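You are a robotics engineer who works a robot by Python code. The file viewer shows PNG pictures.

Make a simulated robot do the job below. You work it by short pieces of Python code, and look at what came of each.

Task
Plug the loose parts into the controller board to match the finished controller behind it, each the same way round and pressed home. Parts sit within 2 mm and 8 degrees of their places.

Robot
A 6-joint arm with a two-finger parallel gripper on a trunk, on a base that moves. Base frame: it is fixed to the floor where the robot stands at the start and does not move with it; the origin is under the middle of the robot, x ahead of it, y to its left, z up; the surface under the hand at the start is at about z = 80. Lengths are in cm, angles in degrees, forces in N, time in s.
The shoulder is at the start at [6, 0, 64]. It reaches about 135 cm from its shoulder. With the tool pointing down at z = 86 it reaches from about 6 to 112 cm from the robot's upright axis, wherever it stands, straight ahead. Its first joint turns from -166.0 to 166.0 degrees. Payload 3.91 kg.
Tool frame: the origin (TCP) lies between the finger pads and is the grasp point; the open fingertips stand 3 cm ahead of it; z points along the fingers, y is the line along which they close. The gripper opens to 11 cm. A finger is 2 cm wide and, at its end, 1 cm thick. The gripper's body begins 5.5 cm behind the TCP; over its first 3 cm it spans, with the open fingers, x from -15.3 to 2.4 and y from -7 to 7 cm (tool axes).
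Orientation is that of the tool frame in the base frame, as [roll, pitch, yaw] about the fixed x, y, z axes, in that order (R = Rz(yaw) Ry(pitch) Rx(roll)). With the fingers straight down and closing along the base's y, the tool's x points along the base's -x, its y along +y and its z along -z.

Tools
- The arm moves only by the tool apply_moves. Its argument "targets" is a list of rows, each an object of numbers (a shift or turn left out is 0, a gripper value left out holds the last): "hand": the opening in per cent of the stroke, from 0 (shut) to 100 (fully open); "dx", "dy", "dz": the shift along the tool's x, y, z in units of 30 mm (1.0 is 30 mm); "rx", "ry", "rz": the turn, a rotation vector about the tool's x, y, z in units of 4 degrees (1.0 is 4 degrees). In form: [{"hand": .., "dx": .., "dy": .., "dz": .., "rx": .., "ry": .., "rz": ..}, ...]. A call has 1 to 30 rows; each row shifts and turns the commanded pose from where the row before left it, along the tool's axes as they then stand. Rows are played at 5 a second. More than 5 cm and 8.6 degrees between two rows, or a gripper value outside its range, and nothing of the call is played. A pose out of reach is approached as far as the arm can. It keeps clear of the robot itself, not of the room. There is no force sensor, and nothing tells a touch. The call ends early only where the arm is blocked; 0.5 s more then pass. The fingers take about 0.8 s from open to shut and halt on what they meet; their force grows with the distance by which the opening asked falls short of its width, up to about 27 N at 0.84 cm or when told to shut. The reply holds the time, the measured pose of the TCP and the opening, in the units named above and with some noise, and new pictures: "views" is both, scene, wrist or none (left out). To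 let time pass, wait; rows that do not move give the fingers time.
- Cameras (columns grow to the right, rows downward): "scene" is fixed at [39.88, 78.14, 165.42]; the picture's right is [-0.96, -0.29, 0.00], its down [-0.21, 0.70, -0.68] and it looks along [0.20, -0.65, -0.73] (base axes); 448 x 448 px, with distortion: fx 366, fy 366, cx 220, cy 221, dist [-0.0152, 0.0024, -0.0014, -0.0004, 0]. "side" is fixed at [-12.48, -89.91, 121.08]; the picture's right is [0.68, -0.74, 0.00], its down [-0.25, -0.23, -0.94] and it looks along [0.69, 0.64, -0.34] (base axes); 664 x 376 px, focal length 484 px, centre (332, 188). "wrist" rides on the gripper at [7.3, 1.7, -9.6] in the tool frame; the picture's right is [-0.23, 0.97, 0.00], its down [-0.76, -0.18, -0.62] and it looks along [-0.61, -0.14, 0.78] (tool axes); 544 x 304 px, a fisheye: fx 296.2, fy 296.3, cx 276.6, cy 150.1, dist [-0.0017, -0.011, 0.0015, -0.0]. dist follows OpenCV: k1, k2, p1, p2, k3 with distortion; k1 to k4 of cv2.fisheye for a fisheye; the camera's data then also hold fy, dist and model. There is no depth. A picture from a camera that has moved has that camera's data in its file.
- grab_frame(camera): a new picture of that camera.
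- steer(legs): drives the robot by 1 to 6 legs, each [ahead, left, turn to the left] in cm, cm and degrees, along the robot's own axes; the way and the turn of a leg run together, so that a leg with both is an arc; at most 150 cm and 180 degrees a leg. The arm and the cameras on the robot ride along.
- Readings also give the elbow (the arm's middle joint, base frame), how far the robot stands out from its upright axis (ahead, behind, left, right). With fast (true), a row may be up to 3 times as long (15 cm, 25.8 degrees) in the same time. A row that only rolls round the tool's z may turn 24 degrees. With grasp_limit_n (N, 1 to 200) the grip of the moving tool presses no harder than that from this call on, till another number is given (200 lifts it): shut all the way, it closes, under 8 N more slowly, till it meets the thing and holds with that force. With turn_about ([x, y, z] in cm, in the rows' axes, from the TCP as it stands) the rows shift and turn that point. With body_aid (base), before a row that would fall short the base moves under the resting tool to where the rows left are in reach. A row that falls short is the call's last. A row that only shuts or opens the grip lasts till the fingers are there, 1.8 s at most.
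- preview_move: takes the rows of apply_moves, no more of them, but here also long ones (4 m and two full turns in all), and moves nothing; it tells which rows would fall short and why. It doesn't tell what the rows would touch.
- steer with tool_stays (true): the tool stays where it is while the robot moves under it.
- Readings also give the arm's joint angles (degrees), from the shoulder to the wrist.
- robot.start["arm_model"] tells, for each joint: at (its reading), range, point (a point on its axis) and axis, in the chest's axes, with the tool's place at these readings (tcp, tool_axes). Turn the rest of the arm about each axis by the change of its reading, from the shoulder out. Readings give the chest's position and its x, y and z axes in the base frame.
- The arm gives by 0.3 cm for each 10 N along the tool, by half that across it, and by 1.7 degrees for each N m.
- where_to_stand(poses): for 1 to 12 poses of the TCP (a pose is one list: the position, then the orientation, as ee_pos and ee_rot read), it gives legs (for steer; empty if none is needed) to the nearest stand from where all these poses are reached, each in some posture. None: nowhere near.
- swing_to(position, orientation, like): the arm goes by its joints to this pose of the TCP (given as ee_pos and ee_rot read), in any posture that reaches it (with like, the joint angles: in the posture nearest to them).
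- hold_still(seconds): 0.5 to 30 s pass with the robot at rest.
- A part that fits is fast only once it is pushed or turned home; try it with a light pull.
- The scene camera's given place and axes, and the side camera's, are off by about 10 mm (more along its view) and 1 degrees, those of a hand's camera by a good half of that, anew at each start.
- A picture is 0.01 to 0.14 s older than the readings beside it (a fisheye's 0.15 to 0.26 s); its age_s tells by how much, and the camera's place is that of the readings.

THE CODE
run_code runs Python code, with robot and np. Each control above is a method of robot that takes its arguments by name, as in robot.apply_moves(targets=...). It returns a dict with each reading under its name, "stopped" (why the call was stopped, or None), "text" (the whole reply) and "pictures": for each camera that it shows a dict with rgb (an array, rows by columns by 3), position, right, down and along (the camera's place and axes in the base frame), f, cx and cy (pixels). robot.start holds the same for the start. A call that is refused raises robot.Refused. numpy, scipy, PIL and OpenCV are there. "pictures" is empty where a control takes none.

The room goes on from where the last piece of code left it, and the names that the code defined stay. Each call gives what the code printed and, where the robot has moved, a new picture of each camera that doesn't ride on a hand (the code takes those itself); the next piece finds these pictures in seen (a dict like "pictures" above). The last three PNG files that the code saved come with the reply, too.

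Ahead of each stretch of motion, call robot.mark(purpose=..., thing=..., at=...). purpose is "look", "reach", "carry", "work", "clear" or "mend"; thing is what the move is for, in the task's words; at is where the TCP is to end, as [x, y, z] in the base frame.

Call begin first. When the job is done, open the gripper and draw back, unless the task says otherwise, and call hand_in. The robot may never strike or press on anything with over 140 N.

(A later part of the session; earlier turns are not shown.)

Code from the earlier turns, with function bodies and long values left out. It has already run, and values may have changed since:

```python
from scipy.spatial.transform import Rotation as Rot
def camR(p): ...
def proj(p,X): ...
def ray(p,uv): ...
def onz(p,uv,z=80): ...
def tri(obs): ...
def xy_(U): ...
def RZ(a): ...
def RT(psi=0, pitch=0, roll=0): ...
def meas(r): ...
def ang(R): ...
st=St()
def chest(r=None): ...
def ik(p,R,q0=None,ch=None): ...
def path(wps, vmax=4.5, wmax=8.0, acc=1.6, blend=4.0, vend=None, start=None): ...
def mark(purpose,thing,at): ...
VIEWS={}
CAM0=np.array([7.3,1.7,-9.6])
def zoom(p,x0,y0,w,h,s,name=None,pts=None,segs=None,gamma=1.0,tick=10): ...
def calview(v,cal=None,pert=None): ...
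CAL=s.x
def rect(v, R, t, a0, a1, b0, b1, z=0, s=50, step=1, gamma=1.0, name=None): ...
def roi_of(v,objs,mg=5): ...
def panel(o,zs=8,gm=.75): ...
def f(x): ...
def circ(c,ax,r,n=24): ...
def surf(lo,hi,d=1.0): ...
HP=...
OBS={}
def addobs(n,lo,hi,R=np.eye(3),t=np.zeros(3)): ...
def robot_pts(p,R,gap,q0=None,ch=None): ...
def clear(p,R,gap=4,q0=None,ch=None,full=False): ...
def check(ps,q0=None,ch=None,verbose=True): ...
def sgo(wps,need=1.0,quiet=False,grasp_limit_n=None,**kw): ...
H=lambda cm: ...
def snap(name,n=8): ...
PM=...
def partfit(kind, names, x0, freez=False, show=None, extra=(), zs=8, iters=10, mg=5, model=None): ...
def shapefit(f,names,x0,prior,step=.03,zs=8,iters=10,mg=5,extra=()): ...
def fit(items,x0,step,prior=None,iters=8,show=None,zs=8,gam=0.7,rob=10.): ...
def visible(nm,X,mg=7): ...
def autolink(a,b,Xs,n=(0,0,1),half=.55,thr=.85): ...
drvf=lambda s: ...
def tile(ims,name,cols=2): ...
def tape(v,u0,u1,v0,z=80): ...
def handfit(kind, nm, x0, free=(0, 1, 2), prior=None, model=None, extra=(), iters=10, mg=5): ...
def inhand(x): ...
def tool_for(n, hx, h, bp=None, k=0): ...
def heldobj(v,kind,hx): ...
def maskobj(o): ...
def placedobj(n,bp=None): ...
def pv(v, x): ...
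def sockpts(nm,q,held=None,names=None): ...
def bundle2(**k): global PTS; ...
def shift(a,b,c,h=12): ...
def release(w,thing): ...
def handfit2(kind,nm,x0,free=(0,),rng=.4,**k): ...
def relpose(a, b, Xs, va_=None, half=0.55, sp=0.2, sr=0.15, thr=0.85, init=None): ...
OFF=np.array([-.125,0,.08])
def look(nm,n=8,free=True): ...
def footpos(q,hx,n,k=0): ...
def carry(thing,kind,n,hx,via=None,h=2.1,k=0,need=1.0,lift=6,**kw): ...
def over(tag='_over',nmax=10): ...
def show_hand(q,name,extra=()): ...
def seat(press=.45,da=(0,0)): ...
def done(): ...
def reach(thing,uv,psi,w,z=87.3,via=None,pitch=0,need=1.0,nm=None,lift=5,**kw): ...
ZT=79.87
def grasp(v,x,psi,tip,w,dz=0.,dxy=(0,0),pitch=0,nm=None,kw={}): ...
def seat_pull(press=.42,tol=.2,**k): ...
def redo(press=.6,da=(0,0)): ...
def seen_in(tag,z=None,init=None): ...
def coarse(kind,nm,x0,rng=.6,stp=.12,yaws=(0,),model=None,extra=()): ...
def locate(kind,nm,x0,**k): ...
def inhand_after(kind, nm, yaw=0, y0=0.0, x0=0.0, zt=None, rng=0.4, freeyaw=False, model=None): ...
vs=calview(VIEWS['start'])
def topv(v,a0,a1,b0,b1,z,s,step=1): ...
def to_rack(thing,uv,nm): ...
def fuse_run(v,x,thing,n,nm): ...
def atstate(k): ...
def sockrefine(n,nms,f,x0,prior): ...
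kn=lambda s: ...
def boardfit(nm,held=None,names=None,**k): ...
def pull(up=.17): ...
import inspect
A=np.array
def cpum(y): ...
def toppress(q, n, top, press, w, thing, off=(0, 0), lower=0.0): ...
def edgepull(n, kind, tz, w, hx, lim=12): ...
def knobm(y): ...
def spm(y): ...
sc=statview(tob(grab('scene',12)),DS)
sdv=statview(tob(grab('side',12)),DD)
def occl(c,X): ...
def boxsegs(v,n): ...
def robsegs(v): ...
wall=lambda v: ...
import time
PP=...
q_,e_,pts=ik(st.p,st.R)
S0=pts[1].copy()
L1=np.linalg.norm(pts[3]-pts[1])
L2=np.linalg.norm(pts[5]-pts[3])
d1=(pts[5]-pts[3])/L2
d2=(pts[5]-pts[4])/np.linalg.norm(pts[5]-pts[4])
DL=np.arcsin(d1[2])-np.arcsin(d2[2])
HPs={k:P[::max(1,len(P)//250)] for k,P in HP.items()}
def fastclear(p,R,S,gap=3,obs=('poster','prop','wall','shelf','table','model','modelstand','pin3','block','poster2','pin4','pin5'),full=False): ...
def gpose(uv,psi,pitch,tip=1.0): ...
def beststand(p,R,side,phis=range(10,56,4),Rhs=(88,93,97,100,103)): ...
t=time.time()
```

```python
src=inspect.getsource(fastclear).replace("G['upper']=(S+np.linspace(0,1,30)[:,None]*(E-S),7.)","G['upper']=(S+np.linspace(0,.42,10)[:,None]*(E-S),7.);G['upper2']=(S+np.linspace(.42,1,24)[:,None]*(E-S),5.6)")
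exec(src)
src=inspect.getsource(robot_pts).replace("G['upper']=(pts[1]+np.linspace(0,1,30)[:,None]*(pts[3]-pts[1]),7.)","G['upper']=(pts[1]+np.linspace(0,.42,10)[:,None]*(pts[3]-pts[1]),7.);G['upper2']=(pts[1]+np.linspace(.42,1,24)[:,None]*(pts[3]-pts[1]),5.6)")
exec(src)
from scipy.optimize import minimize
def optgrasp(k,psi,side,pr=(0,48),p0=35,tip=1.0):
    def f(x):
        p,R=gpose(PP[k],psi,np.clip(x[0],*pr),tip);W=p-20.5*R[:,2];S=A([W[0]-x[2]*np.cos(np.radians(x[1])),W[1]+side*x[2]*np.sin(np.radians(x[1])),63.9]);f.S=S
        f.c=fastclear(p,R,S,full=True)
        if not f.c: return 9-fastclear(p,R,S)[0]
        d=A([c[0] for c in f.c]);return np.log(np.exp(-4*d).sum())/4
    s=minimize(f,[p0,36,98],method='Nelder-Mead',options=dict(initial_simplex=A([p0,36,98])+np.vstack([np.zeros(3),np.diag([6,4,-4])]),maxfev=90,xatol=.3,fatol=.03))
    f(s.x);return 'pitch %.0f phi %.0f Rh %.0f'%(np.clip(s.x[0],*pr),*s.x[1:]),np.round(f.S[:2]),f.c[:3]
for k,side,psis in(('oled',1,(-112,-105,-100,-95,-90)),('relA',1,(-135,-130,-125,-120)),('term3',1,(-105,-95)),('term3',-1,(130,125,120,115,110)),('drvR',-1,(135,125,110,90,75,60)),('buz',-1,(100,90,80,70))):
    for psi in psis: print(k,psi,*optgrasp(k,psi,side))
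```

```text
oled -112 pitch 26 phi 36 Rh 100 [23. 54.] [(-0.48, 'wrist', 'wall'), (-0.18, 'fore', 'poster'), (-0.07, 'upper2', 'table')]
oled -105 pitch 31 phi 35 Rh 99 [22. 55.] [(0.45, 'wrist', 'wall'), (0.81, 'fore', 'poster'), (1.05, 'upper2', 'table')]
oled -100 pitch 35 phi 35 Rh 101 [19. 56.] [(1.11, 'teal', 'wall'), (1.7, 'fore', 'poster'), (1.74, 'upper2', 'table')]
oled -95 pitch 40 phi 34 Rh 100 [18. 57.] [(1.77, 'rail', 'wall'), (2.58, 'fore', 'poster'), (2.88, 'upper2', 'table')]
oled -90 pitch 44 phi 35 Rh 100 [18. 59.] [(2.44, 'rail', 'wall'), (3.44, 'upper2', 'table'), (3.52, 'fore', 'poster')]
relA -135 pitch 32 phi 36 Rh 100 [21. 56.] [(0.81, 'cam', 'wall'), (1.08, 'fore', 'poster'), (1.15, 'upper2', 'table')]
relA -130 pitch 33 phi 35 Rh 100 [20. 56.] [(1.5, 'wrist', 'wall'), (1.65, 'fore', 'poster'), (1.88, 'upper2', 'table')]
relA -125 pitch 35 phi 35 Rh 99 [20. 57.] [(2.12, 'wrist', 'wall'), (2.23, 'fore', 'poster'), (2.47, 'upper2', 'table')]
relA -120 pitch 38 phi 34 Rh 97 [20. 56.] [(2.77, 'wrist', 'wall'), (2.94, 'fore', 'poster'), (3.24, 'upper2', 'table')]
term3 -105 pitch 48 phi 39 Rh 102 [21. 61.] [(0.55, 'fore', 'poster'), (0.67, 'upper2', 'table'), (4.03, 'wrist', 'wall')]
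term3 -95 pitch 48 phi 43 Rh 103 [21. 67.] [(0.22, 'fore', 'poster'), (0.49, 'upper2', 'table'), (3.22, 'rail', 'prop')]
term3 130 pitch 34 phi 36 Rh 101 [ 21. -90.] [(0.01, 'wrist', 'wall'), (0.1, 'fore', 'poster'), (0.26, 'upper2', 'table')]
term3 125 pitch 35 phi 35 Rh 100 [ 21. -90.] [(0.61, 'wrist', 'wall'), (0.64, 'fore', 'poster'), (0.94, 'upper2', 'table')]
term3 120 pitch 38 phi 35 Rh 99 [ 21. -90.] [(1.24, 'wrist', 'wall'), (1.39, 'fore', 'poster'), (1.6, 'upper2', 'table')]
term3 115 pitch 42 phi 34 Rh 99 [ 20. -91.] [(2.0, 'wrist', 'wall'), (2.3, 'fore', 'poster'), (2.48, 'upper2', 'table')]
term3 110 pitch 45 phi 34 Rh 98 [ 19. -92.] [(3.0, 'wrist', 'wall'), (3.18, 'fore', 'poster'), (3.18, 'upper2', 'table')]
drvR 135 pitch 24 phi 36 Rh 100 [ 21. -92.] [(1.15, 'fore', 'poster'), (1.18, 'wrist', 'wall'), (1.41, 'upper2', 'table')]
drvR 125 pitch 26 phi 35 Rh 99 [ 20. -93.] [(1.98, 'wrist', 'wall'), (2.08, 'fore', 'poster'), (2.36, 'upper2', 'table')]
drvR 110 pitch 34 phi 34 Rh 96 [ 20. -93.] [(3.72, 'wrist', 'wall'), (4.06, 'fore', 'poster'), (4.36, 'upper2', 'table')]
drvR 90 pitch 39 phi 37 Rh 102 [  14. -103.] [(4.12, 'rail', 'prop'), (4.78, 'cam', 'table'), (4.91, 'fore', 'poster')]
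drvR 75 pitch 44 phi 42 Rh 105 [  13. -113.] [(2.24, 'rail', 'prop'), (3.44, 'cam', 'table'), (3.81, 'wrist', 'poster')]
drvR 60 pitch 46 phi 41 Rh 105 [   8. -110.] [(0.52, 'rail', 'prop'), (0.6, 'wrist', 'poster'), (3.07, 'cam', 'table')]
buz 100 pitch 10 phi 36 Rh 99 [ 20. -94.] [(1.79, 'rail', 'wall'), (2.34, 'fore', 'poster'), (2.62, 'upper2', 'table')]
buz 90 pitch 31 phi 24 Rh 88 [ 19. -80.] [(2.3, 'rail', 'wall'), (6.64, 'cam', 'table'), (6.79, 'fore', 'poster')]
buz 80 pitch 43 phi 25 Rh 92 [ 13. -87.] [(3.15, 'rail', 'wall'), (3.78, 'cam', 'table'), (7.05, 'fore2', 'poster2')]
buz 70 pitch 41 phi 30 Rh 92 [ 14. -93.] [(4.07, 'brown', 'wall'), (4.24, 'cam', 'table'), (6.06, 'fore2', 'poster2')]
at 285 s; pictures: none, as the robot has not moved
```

```python
def fingerpts(gap):
    F=np.vstack([surf((-1,gap/2,.8),(1,gap/2+1,3),.7),surf((-1.1,gap/2,-5.5),(1.1,gap/2+1.6,.8))]);return np.vstack([F,F*[1,-1,1]])
def boxd(P,n):
    Ro,t,lo,hi=OBS[n];L=(P-t)@Ro;Dd=np.maximum(lo-L,L-hi);return float((np.linalg.norm(np.maximum(Dd,0),axis=1)+np.minimum(Dd.max(1),0)).min())
def gpose2(uv,psi,pitch,d,tip=1.0):
    p,R=gpose(uv,psi,pitch,tip);y=R[:,1]*-np.sign(R[0,1]);return p+d*y,R     # d towards the robot
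def gclear(k,psi,pitch,d,S,w,tip=1.0):
    p,R=gpose2(PP[k],psi,pitch,d,tip);c=fastclear(p,R,S,full=True)
    if not c: return [fastclear(p,R,S)]
    P=fingerpts(2*d+w+1.2)@R.T+p
    return sorted(c+[(round(boxd(P,'prop')+1,2),'finger+1','prop')])
def optg(k,psi,S,w,dmax=3.5,tip=1.0):
    best=None
    for d in np.arange(0,dmax+.01,.5):
        for pitch in range(0,47,3):
            c=gclear(k,psi,pitch,d,S,w,tip);s=min(c[0][0],3)-.12*d-.01*pitch
            if best is None or s>best[0]: best=(s,pitch,d,c[:3])
    return best[1:]
for S in ((19,57),(17,53),(15,57),(20,50)):
    S=A([*S,63.9]);print(S)
    for k,psi,w,tip in(('oled',-112,2.45,.3),('oled',-105,2.45,.3),('relA',-135,1.9,.8)): print('  ',k,psi,*optg(k,psi,S,w,tip=tip))
for S in ((20,-91),(17,-93),(19,-96)):
    S=A([*S,63.9]);print(S)
    for k,psi,w,tip in(('term3',130,1.3,.7),('term3',123,1.3,.7),('drvR',140,2,.5),('drvR',60,2,.5)): print('  ',k,psi,*optg(k,psi,S,w,tip=tip))
print(proj(sc,sdv['position']))
```

```text
[19.  57.  63.9]
   oled -112 36 3.5 [(1.74, 'wrist', 'wall'), (2.06, 'upper2', 'table'), (2.43, 'fore', 'poster')]
   oled -105 39 3.0 [(2.67, 'fore', 'poster'), (2.83, 'wrist', 'wall'), (2.98, 'upper2', 'table')]
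   relA -135 33 1.5 [(1.74, 'cam', 'wall'), (1.75, 'fore', 'poster'), (1.95, 'upper2', 'table')]
[17.  53.  63.9]
   oled -112 36 3.5 [(1.66, 'fore', 'poster'), (1.82, 'wrist', 'wall'), (3.05, 'finger+1', 'prop')]
   oled -105 42 3.0 [(2.77, 'wrist', 'wall'), (2.81, 'fore', 'poster'), (3.29, 'cam', 'table')]
   relA -135 36 2.0 [(1.48, 'finger+1', 'prop'), (1.57, 'wrist', 'wall'), (1.97, 'fore', 'poster')]
[15.  57.  63.9]
   oled -112 36 3.5 [(1.49, 'upper2', 'table'), (1.7, 'wrist', 'wall'), (2.48, 'fore', 'poster')]
   oled -105 39 3.0 [(2.66, 'fore', 'poster'), (2.78, 'wrist', 'wall'), (2.85, 'upper2', 'table')]
   relA -135 36 2.0 [(1.47, 'wrist', 'wall'), (1.48, 'finger+1', 'prop'), (1.49, 'upper2', 'table')]
[20.  50.  63.9]
   oled -112 39 3.5 [(1.65, 'wrist', 'wall'), (2.06, 'fore', 'poster'), (3.09, 'finger+1', 'prop')]
   oled -105 45 3.0 [(2.53, 'cam', 'table'), (2.8, 'wrist', 'wall'), (3.22, 'fore', 'poster')]
   relA -135 36 2.0 [(1.48, 'finger+1', 'prop'), (1.48, 'fore', 'poster'), (1.66, 'wrist', 'wall')]
[ 20.  -91.   63.9]
   term3 130 39 3.0 [(1.29, 'wrist', 'wall'), (1.31, 'finger+1', 'prop'), (1.74, 'upper2', 'table')]
   term3 123 39 1.5 [(1.72, 'wrist', 'wall'), (1.79, 'fore', 'poster'), (2.0, 'upper2', 'table')]
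   drvR 140 27 3.5 [(2.13, 'wrist', 'wall'), (2.3, 'brown', 'prop'), (2.55, 'fore', 'poster')]
   drvR 60 45 0.0 [(0.11, 'wrist', 'poster'), (0.36, 'rail', 'prop'), (2.73, 'cam', 'table')]
[ 17.  -93.   63.9]
   term3 130 36 3.0 [(0.93, 'upper2', 'table'), (1.26, 'finger+1', 'prop'), (1.52, 'fore', 'poster')]
   term3 123 39 2.0 [(1.58, 'upper2', 'table'), (2.06, 'wrist', 'wall'), (2.12, 'fore', 'poster')]
   drvR 140 27 3.5 [(2.04, 'wrist', 'wall'), (2.3, 'brown', 'prop'), (2.61, 'upper2', 'table')]
   drvR 60 45 0.0 [(0.07, 'wrist', 'poster'), (0.36, 'rail', 'prop'), (2.73, 'cam', 'table')]
[ 19.  -96.   63.9]
   term3 130 33 3.5 [(0.46, 'upper2', 'table'), (0.84, 'finger+1', 'prop'), (1.13, 'fore', 'poster')]
   term3 123 36 2.5 [(1.01, 'upper2', 'table'), (1.55, 'finger+1', 'prop'), (1.71, 'fore', 'poster')]
   drvR 140 24 3.5 [(1.54, 'brown', 'prop'), (1.86, 'upper2', 'table'), (2.37, 'fore', 'poster')]
   drvR 60 45 0.0 [(0.04, 'wrist', 'poster'), (0.36, 'rail', 'prop'), (2.73, 'cam', 'table')]
[[493.068  12.621]]
at 285 s; pictures: none, as the robot has not moved
```

```python
def drive(S_to,thing,purpose='reach'):
    r0=st.last;p0,R0_=meas(r0);c0=chest()[0];d=np.r_[np.array(S_to)-c0[:2],0]
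    hd=np.radians(r0['robot x, y, heading'][2]);D=xy_(d);leg=[float(D[0]*np.cos(hd)+D[1]*np.sin(hd)),float(-D[0]*np.sin(hd)+D[1]*np.cos(hd))]
    n=int(np.ceil(np.hypot(*leg)/149));mark(purpose,thing,st.p+d)
    r=robot.steer(legs=[[leg[0]/n,leg[1]/n,0.]]*n);r2=robot.hold_still(seconds=.5);st.last=r2;print(r['text'][:700]);print(r2['text'][:500])
    dy=np.mean([np.degrees(Rot.from_matrix(meas(x)[1]@st.R.T).as_rotvec())[2] for x in(r,r2)])
    dh=np.mean([x['robot x, y, heading'][2] for x in(r,r2)])-BASEH[0];yaw=(dy-.1+dh)/2;BASEH[0]+=yaw
    p1=np.mean([meas(x)[0] for x in(r,r2)],0);print('yaw by tool',dy,'by base',dh,'moved',p1-p0,'asked',d)
    st.p=np.r_[p1[:2]-OFF[:2],st.p[2]];st.R=RZ(yaw)@st.R;print('chest',chest()[0],'cmd',st.p,ang(st.R))
    if r['stopped']: raise RuntimeError(r['stopped'])
BASEH=[0.]
done()
mark('reach','buzzer',(47,24,97))
sgo([(st.p+[0,0,6],None),((47,24,97),RT(88,10),H(3.0))],need=2,blend=4)
drive((20,-89),'buzzer')
```

```text
rows 9 nearest [(11.5, 'brown', 'pin6', 0), (12.0, 'brown', 'tray', 0), (12.1, 'rail', 'table', 0)] joint margin 33 ik 0.00
t288.1 n9 cmd [47. 24. 97.] [88. 10.  0.] err [-0.327 -0.012  0.17 ] [0.103 0.095 0.217] gap 2.98
time_s: 292.7
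ee_pos: [45.63, -76.53, 97.13]
ee_rot: [179.7, 10.2, -103.5]
finger_gap: 2.98
joint angles: [-13.1, -13.8, 0.0, 114.1, 9.4, 75.4, -65.1]
elbow: [-8.71, -92.79, 122.68]
robot x, y, heading: [-5.23, -90.76, 0.3]
stands out: [56.6, 30.5, 30.5, 30.5]
chest position: [1.02, -90.48, 63.92]
chest axes: [[1.0, 0.0032, -0.0017], [-0.0032, 1.0, 0.0006], [0.0017, -0.0006, 1.0]]
time_s: 293.2
ee_pos: [45.65, -76.52, 97.17]
ee_rot: [179.8, 10.1, -103.5]
finger_gap: 2.98
joint angles: [-13.2, -13.8, 0.0, 114.1, 9.4, 75.4, -65.1]
elbow: [-8.71, -92.79, 122.68]
robot x, y, heading: [-5.22, -90.72, 0.3]
stands out: [56.6, 30.5, 30.5, 30.5]
chest position: [1.03, -90.53, 63.87]
chest axes: [[1.0, 0.0032, -0.0018], [-0.0032, 1.0, -0.0002], [0.0018, 0.0002, 1.0]]
yaw by tool 0.5437546592929028 by base 0.3 moved [ 13.881 -89.352  -0.02 ] asked [ 14.09  -90.246   0.   ]
chest [ 19.83  -88.338  63.87 ] cmd [ 60.678 -65.364  97.   ] [88.372 10.     0.   ]
at 293 s; pictures: scene, side
```

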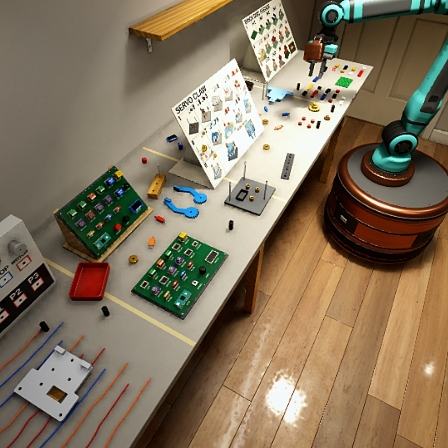

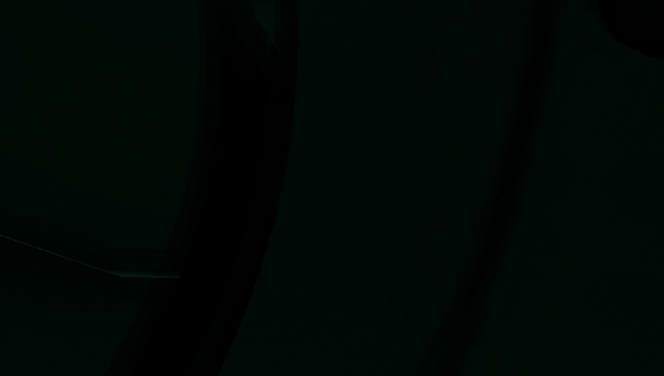

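```python
v=snap('R0');
pts=A([[55.18,-50.1,80.87],[58.99,-50.11,80.87],[87.7,-42.3,82],[99.8,-32.5,81.3],[70.3,-38.9,80],[88.6,-38.9,80]])
zoom(v,0,0,544,304,3.4,'a.png',pts=proj(v,pts),segs=boxsegs(v,'poster')+boxsegs(v,'prop'),gamma=.7,tick=50)
c=[55.18,-50.1];y,P1=shapefit(spm,['R0'],[c[0],c[1],0,.775,1.0,.28],[.01,.01,.01],zs=10)
tile(P1,'b.png')
```

```text
[ 55.166 -49.845   0.      0.766   0.99    0.28 ] sd [ 0.007  0.013 20.     0.007  0.009  0.008] rms 4.1
at 293 s; pictures: a.png, b.png
```

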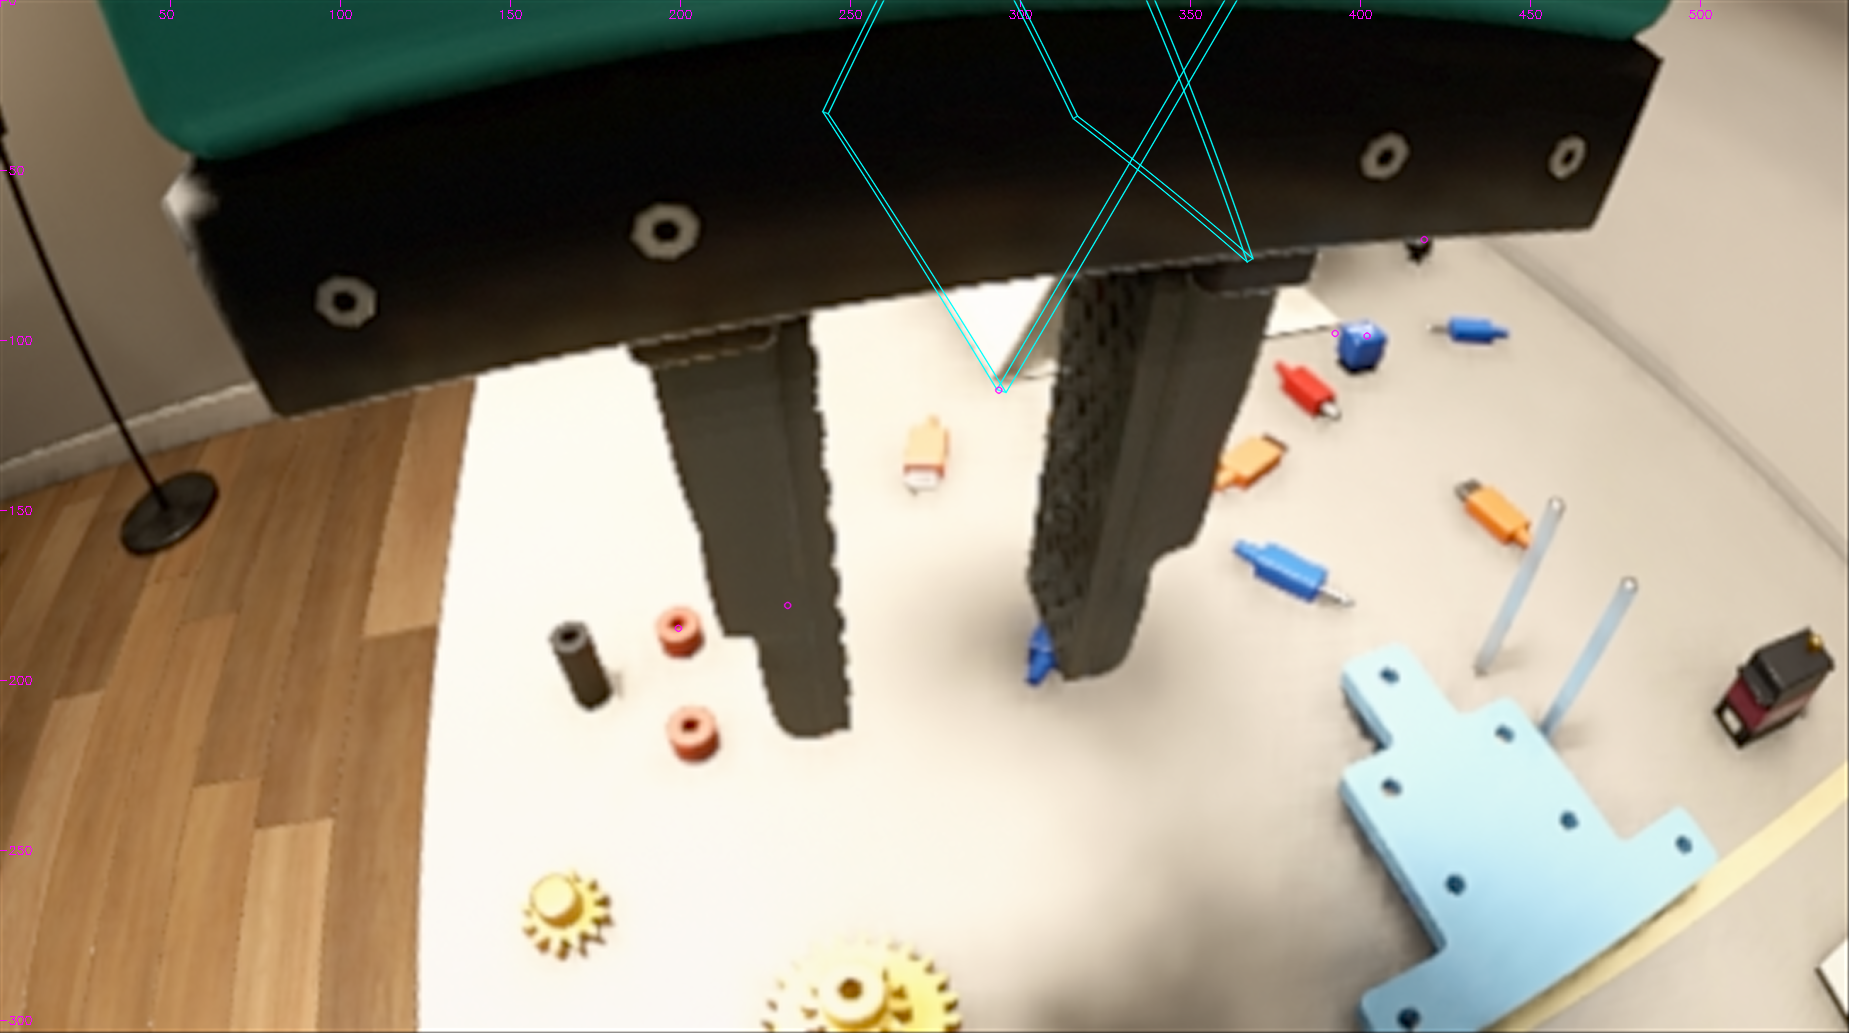

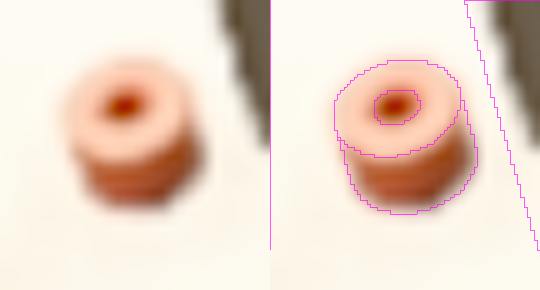

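```python
print('lamp',onz(v,A([[50,150],[37,158],[63,143]]),1))
for nm,px in(('R0',[[293,111.3],[394,95.5]]),('kb_hover',[[368.5,123.5],[501.5,100.5]])): print(nm,onz(calview(VIEWS[nm]),A(px),80))
print('start',onz(vs,A([[306.5,141]]),80))
S=chest()[0]
for psi in(75,85,95):
    for pitch in(15,25,32):
        p,R=gpose(PP['buz'],psi,pitch,.65);c=fastclear(p,R,S,full=True)[:3]
        q=dict(v);q['position']=p+[0,0,3]+R@(CAM0+CAL[:3]);q['right'],q['down'],q['along']=(v['tR'].T@camR(v)).T@R.T
        print(psi,pitch,c,np.round(proj(q,[[95.2,-26.8,81],[94.9,-20.7,81]])).tolist())
rect(vs,np.eye(3),np.zeros(3),45,72,-52,-8,z=80,s=35,step=5,name='a.png');
```

```text
lamp [[-64.063  92.315   1.   ]
 [-74.635  86.638   1.   ]
 [-53.408  96.859   1.   ]]
R0 [[ 70.505 -38.006  80.   ]
 [ 89.388 -38.242  80.   ]]
kb_hover [[ 70.343 -38.731  80.   ]
 [ 89.333 -38.586  80.   ]]
start [[ 70.394 -38.723  80.   ]]
75 15 [(2.02, 'fore', 'poster'), (2.62, 'rail', 'wall'), (5.47, 'upper', 'table')] [[177.0, 194.0], [157.0, 150.0]]
75 25 [(3.0, 'rail', 'wall'), (4.51, 'fore', 'poster'), (6.27, 'upper', 'table')] [[180.0, 209.0], [162.0, 172.0]]
75 32 [(3.25, 'rail', 'wall'), (6.1, 'cam', 'table'), (6.38, 'fore', 'poster')] [[182.0, 220.0], [166.0, 188.0]]
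85 15 [(2.36, 'rail', 'wall'), (2.64, 'fore', 'poster'), (5.09, 'upper', 'table')] [[189.0, 182.0], [179.0, 138.0]]
85 25 [(2.49, 'rail', 'wall'), (5.48, 'fore', 'poster'), (5.66, 'upper', 'table')] [[192.0, 199.0], [184.0, 162.0]]
85 32 [(2.57, 'rail', 'wall'), (5.97, 'upper', 'table'), (7.25, 'fore2', 'poster2')] [[195.0, 210.0], [188.0, 179.0]]
95 15 [(1.94, 'rail', 'wall'), (3.12, 'fore', 'poster'), (4.68, 'upper', 'table')] [[202.0, 173.0], [202.0, 129.0]]
95 25 [(1.8, 'rail', 'wall'), (4.99, 'upper', 'table'), (6.22, 'fore', 'poster')] [[206.0, 190.0], [206.0, 154.0]]
95 32 [(1.71, 'rail', 'wall'), (5.14, 'upper', 'table'), (6.51, 'fore2', 'poster2')] [[208.0, 203.0], [210.0, 171.0]]
at 293 s; pictures: a.png
```

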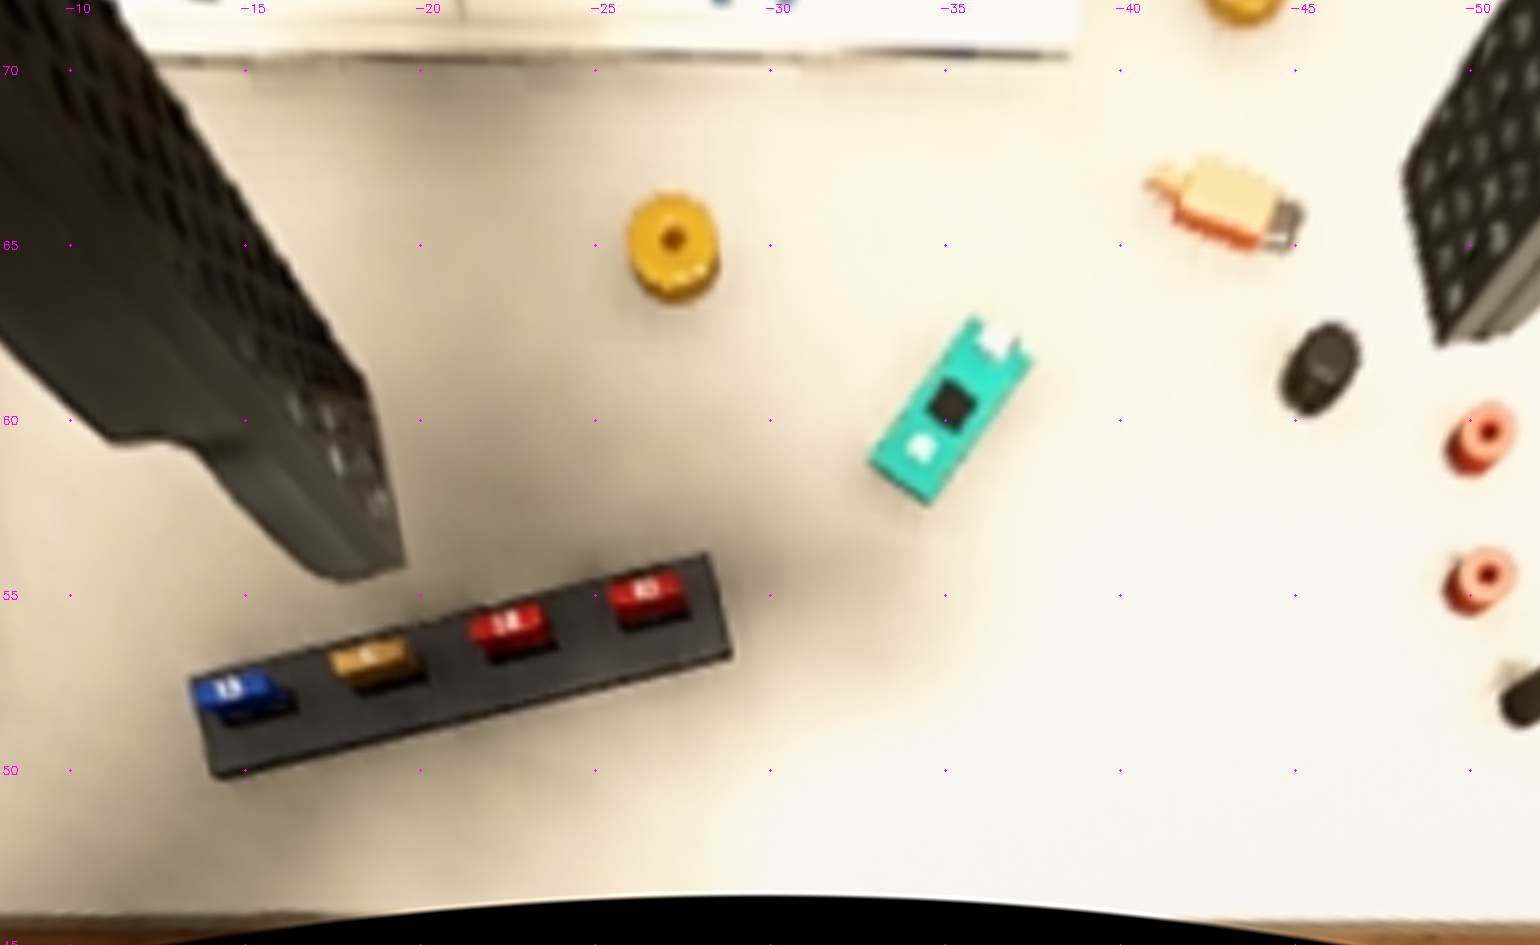

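```python
addobs('base_plate',(70.3,-38.8,79),(89.4,3.7,80.1));addobs('lamp',(-78,78,0),(-50,106,170))
v=reach('buzzer',PP['buz'][:2],80,3.0,z=86.6,pitch=24,via=[((80,-54,96),RT(84,18)),((96,-41,90.5),RT(80,24))],nm='bz_hover',need=2)
print(st.last['text'][:420]);print(clear(st.p,st.R,3)[0])
zoom(v,0,0,544,304,3.4,'a.png',segs=boxsegs(v,'poster')+boxsegs(v,'prop')+boxsegs(v,'base_plate'),gamma=.7,tick=50)
tile([zoom(v,160,140,160,110,11,gamma=.6)],'c.png')
```

```text
rows 16 nearest [(-0.2, 'brown', 'poster', 7), (2.6, 'rail', 'wall', 13), (2.7, 'cam', 'poster2', 3)] joint margin 34 ik 0.00
Traceback (most recent call last):
  File "code126", line 2, in <module>
    v=reach('buzzer',PP['buz'][:2],80,3.0,z=86.6,pitch=24,via=[((80,-54,96),RT(84,18)),((96,-41,90.5),RT(80,24))],nm='bz_hover',need=2)
  File "code48", line 7, in reach
    sgo(wps,need=need,**{**dict(blend=3.5,vend=.8),**kw});return look(nm)
    ~~~^^^^^^^^^^^^^^^^^^^^^^^^^^^^^^^^^^^^^^^^^^^^^^^^^^
  File "code23", line 45, in sgo
    assert d>=need and jm>2 and e<.05,'path too close'
           ^^^^^^^^^^^^^^^^^^^^^^^^^^
AssertionError: path too close
at 293 s; pictures: none, as the robot has not moved
```

```python
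v=reach('buzzer',PP['buz'][:2],80,3.0,z=86.6,pitch=24,via=[((80,-58,95),RT(82,18)),((95,-52,92),RT(80,24)),((98.3,-41,90),RT(80,24))],nm='bz_hover',need=2,blend=5)
print(st.last['text'][:420]);print(clear(st.p,st.R,3)[0])
zoom(v,0,0,544,304,3.4,'a.png',segs=boxsegs(v,'poster')+boxsegs(v,'prop')+boxsegs(v,'base_plate'),gamma=.7,tick=50)
tile([zoom(v,160,140,160,110,11,gamma=.6)],'c.png')
```

```text
rows 17 nearest [(0.7, 'cam', 'poster2', 3), (2.6, 'rail', 'wall', 14), (2.8, 'teal', 'wall', 14)] joint margin 34 ik 0.00
Traceback (most recent call last):
  File "code127", line 1, in <module>
    v=reach('buzzer',PP['buz'][:2],80,3.0,z=86.6,pitch=24,via=[((80,-58,95),RT(82,18)),((95,-52,92),RT(80,24)),((98.3,-41,90),RT(80,24))],nm='bz_hover',need=2,blend=5)
  File "code48", line 7, in reach
    sgo(wps,need=need,**{**dict(blend=3.5,vend=.8),**kw});return look(nm)
    ~~~^^^^^^^^^^^^^^^^^^^^^^^^^^^^^^^^^^^^^^^^^^^^^^^^^^
  File "code23", line 45, in sgo
    assert d>=need and jm>2 and e<.05,'path too close'
           ^^^^^^^^^^^^^^^^^^^^^^^^^^
AssertionError: path too close
at 293 s; pictures: none, as the robot has not moved
```

```python
print(onz(sc,A([[266.3,81.5],[297,49]]),80),onz(sc,A([[241.8,20.3]]),106.15),onz(calview(VIEWS['R0']),A([[535.5,285]]),80),onz(vs,A([[460,86]]),80))
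def trial(wps,**kw):
    ps=path(wps,**kw);return check(ps)
```

```text
[[  86.827  -77.684   80.   ]
 [  87.873 -122.573   80.   ]] [[100.774 -75.55  106.15 ]] [[ 86.572 -76.097  80.   ]] [[ 86.52  -76.899  80.   ]]
at 293 s; pictures: none, as the robot has not moved
```

```python
addobs('poster2',(86,-125,80),(106,-75.3,107))
v=reach('buzzer',PP['buz'][:2],80,3.0,z=86.6,pitch=24,via=[((80,-57.5,95),RT(82,18)),((95,-51,92),RT(80,24)),((98.3,-41,90),RT(80,24))],nm='bz_hover',need=2,blend=5)
print(st.last['text'][:420]);print(clear(st.p,st.R,3)[0])
zoom(v,0,0,544,304,3.4,'a.png',segs=boxsegs(v,'poster')+boxsegs(v,'prop')+boxsegs(v,'base_plate'),gamma=.7,tick=50)
tile([zoom(v,160,140,160,110,11,gamma=.6)],'c.png')
```

```text
rows 17 nearest [(2.6, 'rail', 'wall', 14), (2.8, 'teal', 'wall', 14), (3.8, 'brown', 'poster', 6)] joint margin 34 ik 0.00
t297.4 n17 cmd [ 99.713 -33.702  86.261] [80. 24.  0.] err [-0.144  0.16   0.079] [0.146 0.252 0.122] gap 2.98
time_s: 297.9
ee_pos: [90.42, -53.52, 86.34]
ee_rot: [179.7, 24.1, -112.0]
finger_gap: 2.98
joint angles: [-18.4, 32.8, 0.0, 68.0, 20.3, 64.3, -56.0]
elbow: [35.1, -78.91, 111.6]
robot x, y, heading: [-5.22, -90.71, 0.3]
stands out: [102.2, 30.4, 48.7, 30.5]
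chest position: [1.32, -90.37, 63.93]
chest axes: [[1.0, 0.0032, -0.0054], [-0.0032, 1.0, -0.0015], [0.0054, 0.0016, 1.0]]
[(2.6, 'rail', 'wall'), (2.8, 'teal', 'wall'), (4.1, 'brown', 'wall')]
at 298 s; pictures: scene, side, a.png, c.png
```

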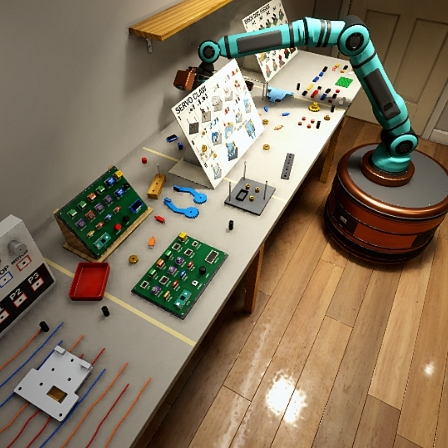

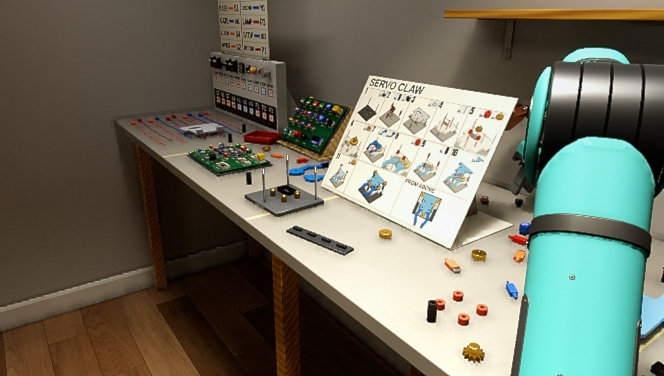

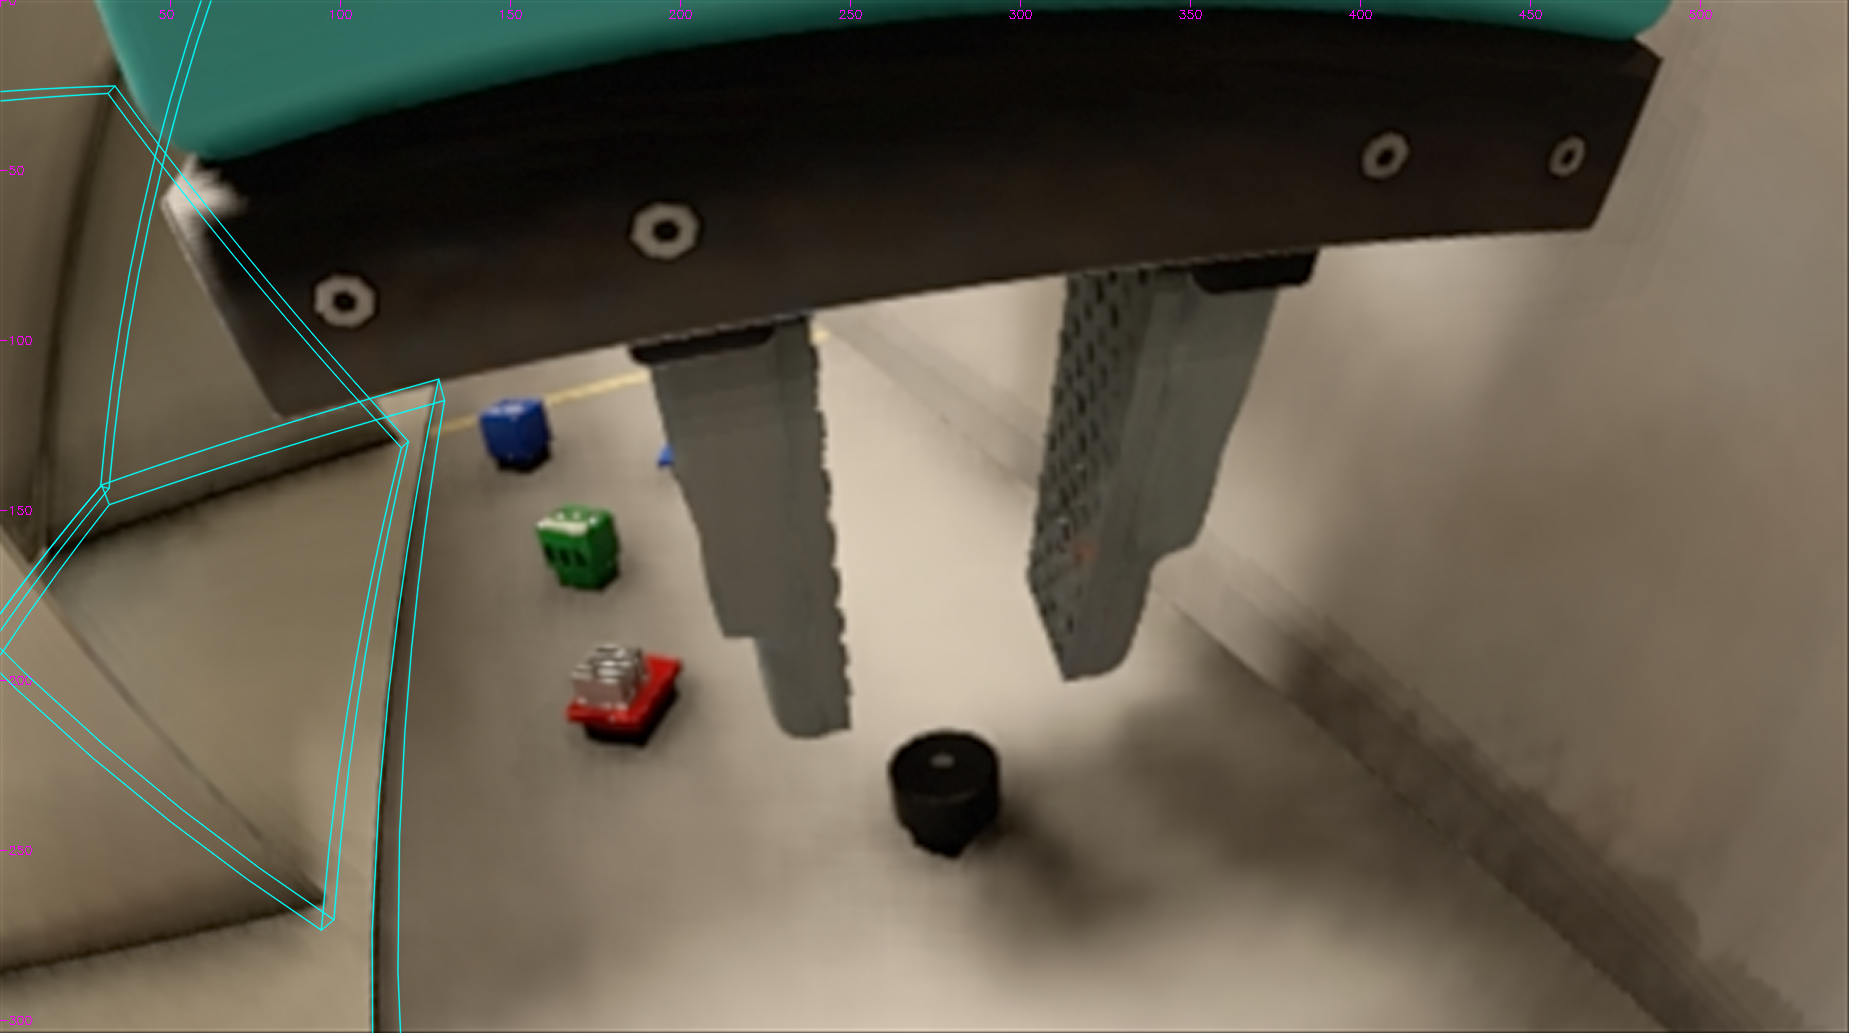

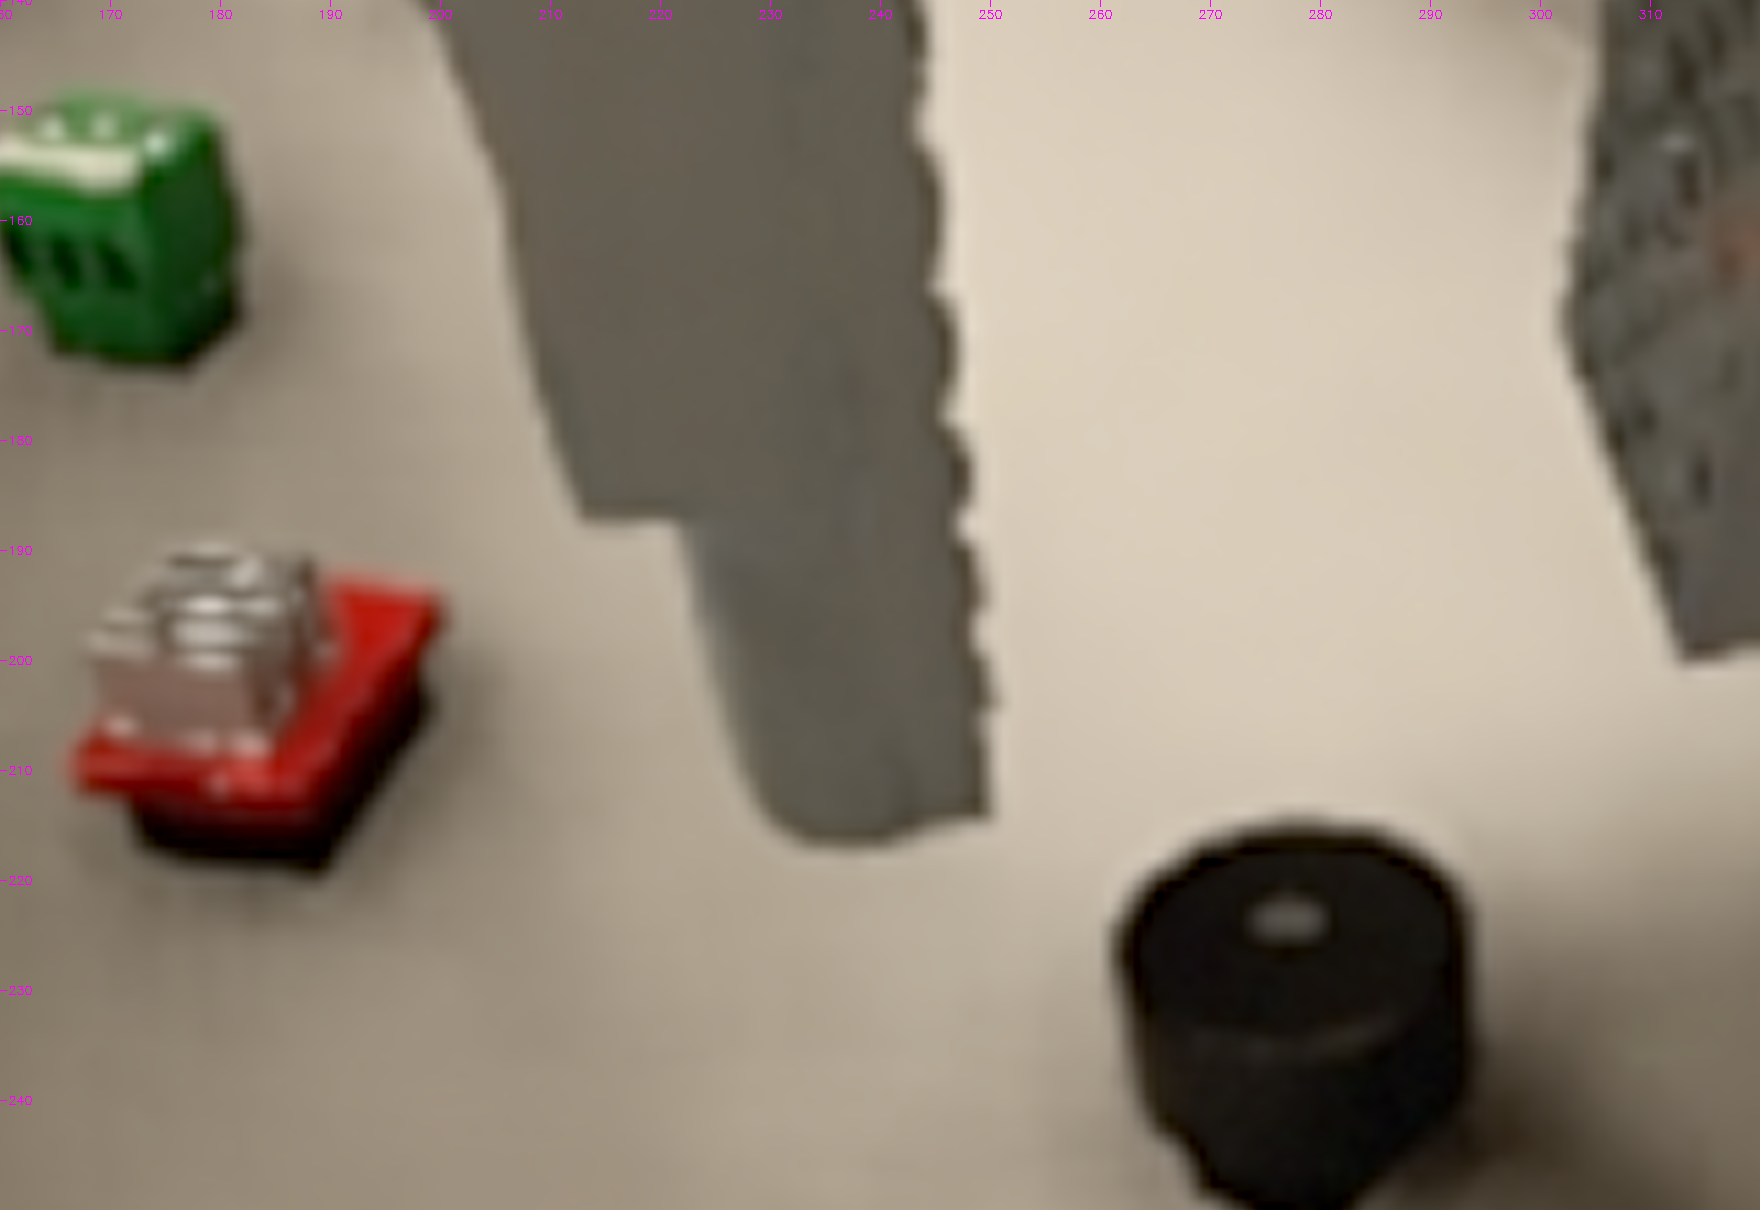

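```python
zoom(v,0,0,150,304,5,'c.png',gamma=.6,tick=20)
def buzm(y): return [('c','body',A([-y[0],-y[0],y[1]]),A([y[0],y[0],y[2]])),('c','dot',A([-.15,-.15,y[2]]),A([.15,.15,y[2]+.01])),('b','plug',A([-y[3],-y[4],0]),A([y[3],y[4],y[1]]))]
out=[];R_=[]
x0=coarse('buz','bz_hover',A([*PP['buz'][:2],0,ZT]),rng=.6,stp=.15)
for yw in range(0,180,20):
    its=[(lambda x:(v,[(RZ(x[2]),A([x[0],x[1],ZT]),buzm([x[3],.6,x[4],.425,.575]),'p')]),roi_of(v,[(RZ(0),A([x0[0],x0[1],ZT]),PM['buz'],'p')],5))]
    xx=fit(its,[x0[0],x0[1],yw,.86,1.43],[.03,.03,3,.03,.03],prior=[1,1,40,.1,.2],iters=10);R_.append((round(fit.rms,2),np.round(xx,2).tolist(),fit.out[0]))
R_.sort(key=lambda r:r[0])
for r in R_: print(r[:2])
out+=panel(R_[0][2],10)
xD=partfit('drv',['bz_hover'],coarse('drv','bz_hover',A([95.2,-26.8,180,ZT]),rng=.6,stp=.2,yaws=(-30,-15,0,15,30)));out+=panel(fit.out[0],10)
xT=partfit('term',['bz_hover'],coarse('term','bz_hover',A([94.9,-20.7,40,ZT]),rng=.8,stp=.2,yaws=(-10,0,10)));out+=panel(fit.out[0],12)
for th in(45,135):
    xA=partfit('rel',['bz_hover'],coarse('rel','bz_hover',A([93.46,-11.1,th,ZT]),rng=1.,stp=.25,yaws=(-10,0,10)));out+=panel(fit.out[0],12)
tile(out,'b.png',cols=4)
```

```text
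(np.float64(3.72), [99.58, -32.5, 127.52, 0.88, 1.5])
(np.float64(3.72), [99.58, -32.5, 128.24, 0.88, 1.5])
(np.float64(3.81), [99.57, -32.52, 116.24, 0.88, 1.52])
(np.float64(3.88), [99.58, -32.5, 150.38, 0.88, 1.49])
(np.float64(3.9), [99.57, -32.52, 90.04, 0.88, 1.51])
(np.float64(3.95), [99.57, -32.54, 11.94, 0.87, 1.53])
(np.float64(3.95), [99.57, -32.52, 66.36, 0.88, 1.51])
(np.float64(3.97), [99.58, -32.52, -1.97, 0.88, 1.51])
(np.float64(4.01), [99.56, -32.56, 46.19, 0.87, 1.55])
drv [ 95.024 -26.674 143.946  79.87 ] sd [0.005 0.008 0.514] rms 5.0
term [ 94.784 -20.182  43.623  79.87 ] sd [0.006 0.014 0.922] rms 4.4
rel [ 93.329 -10.345  38.697  79.87 ] sd [0.009 0.026 1.228] rms 4.2
rel [ 93.377 -10.346 151.738  79.87 ] sd [0.009 0.027 1.075] rms 4.7
at 298 s; pictures: c.png, b.png
```

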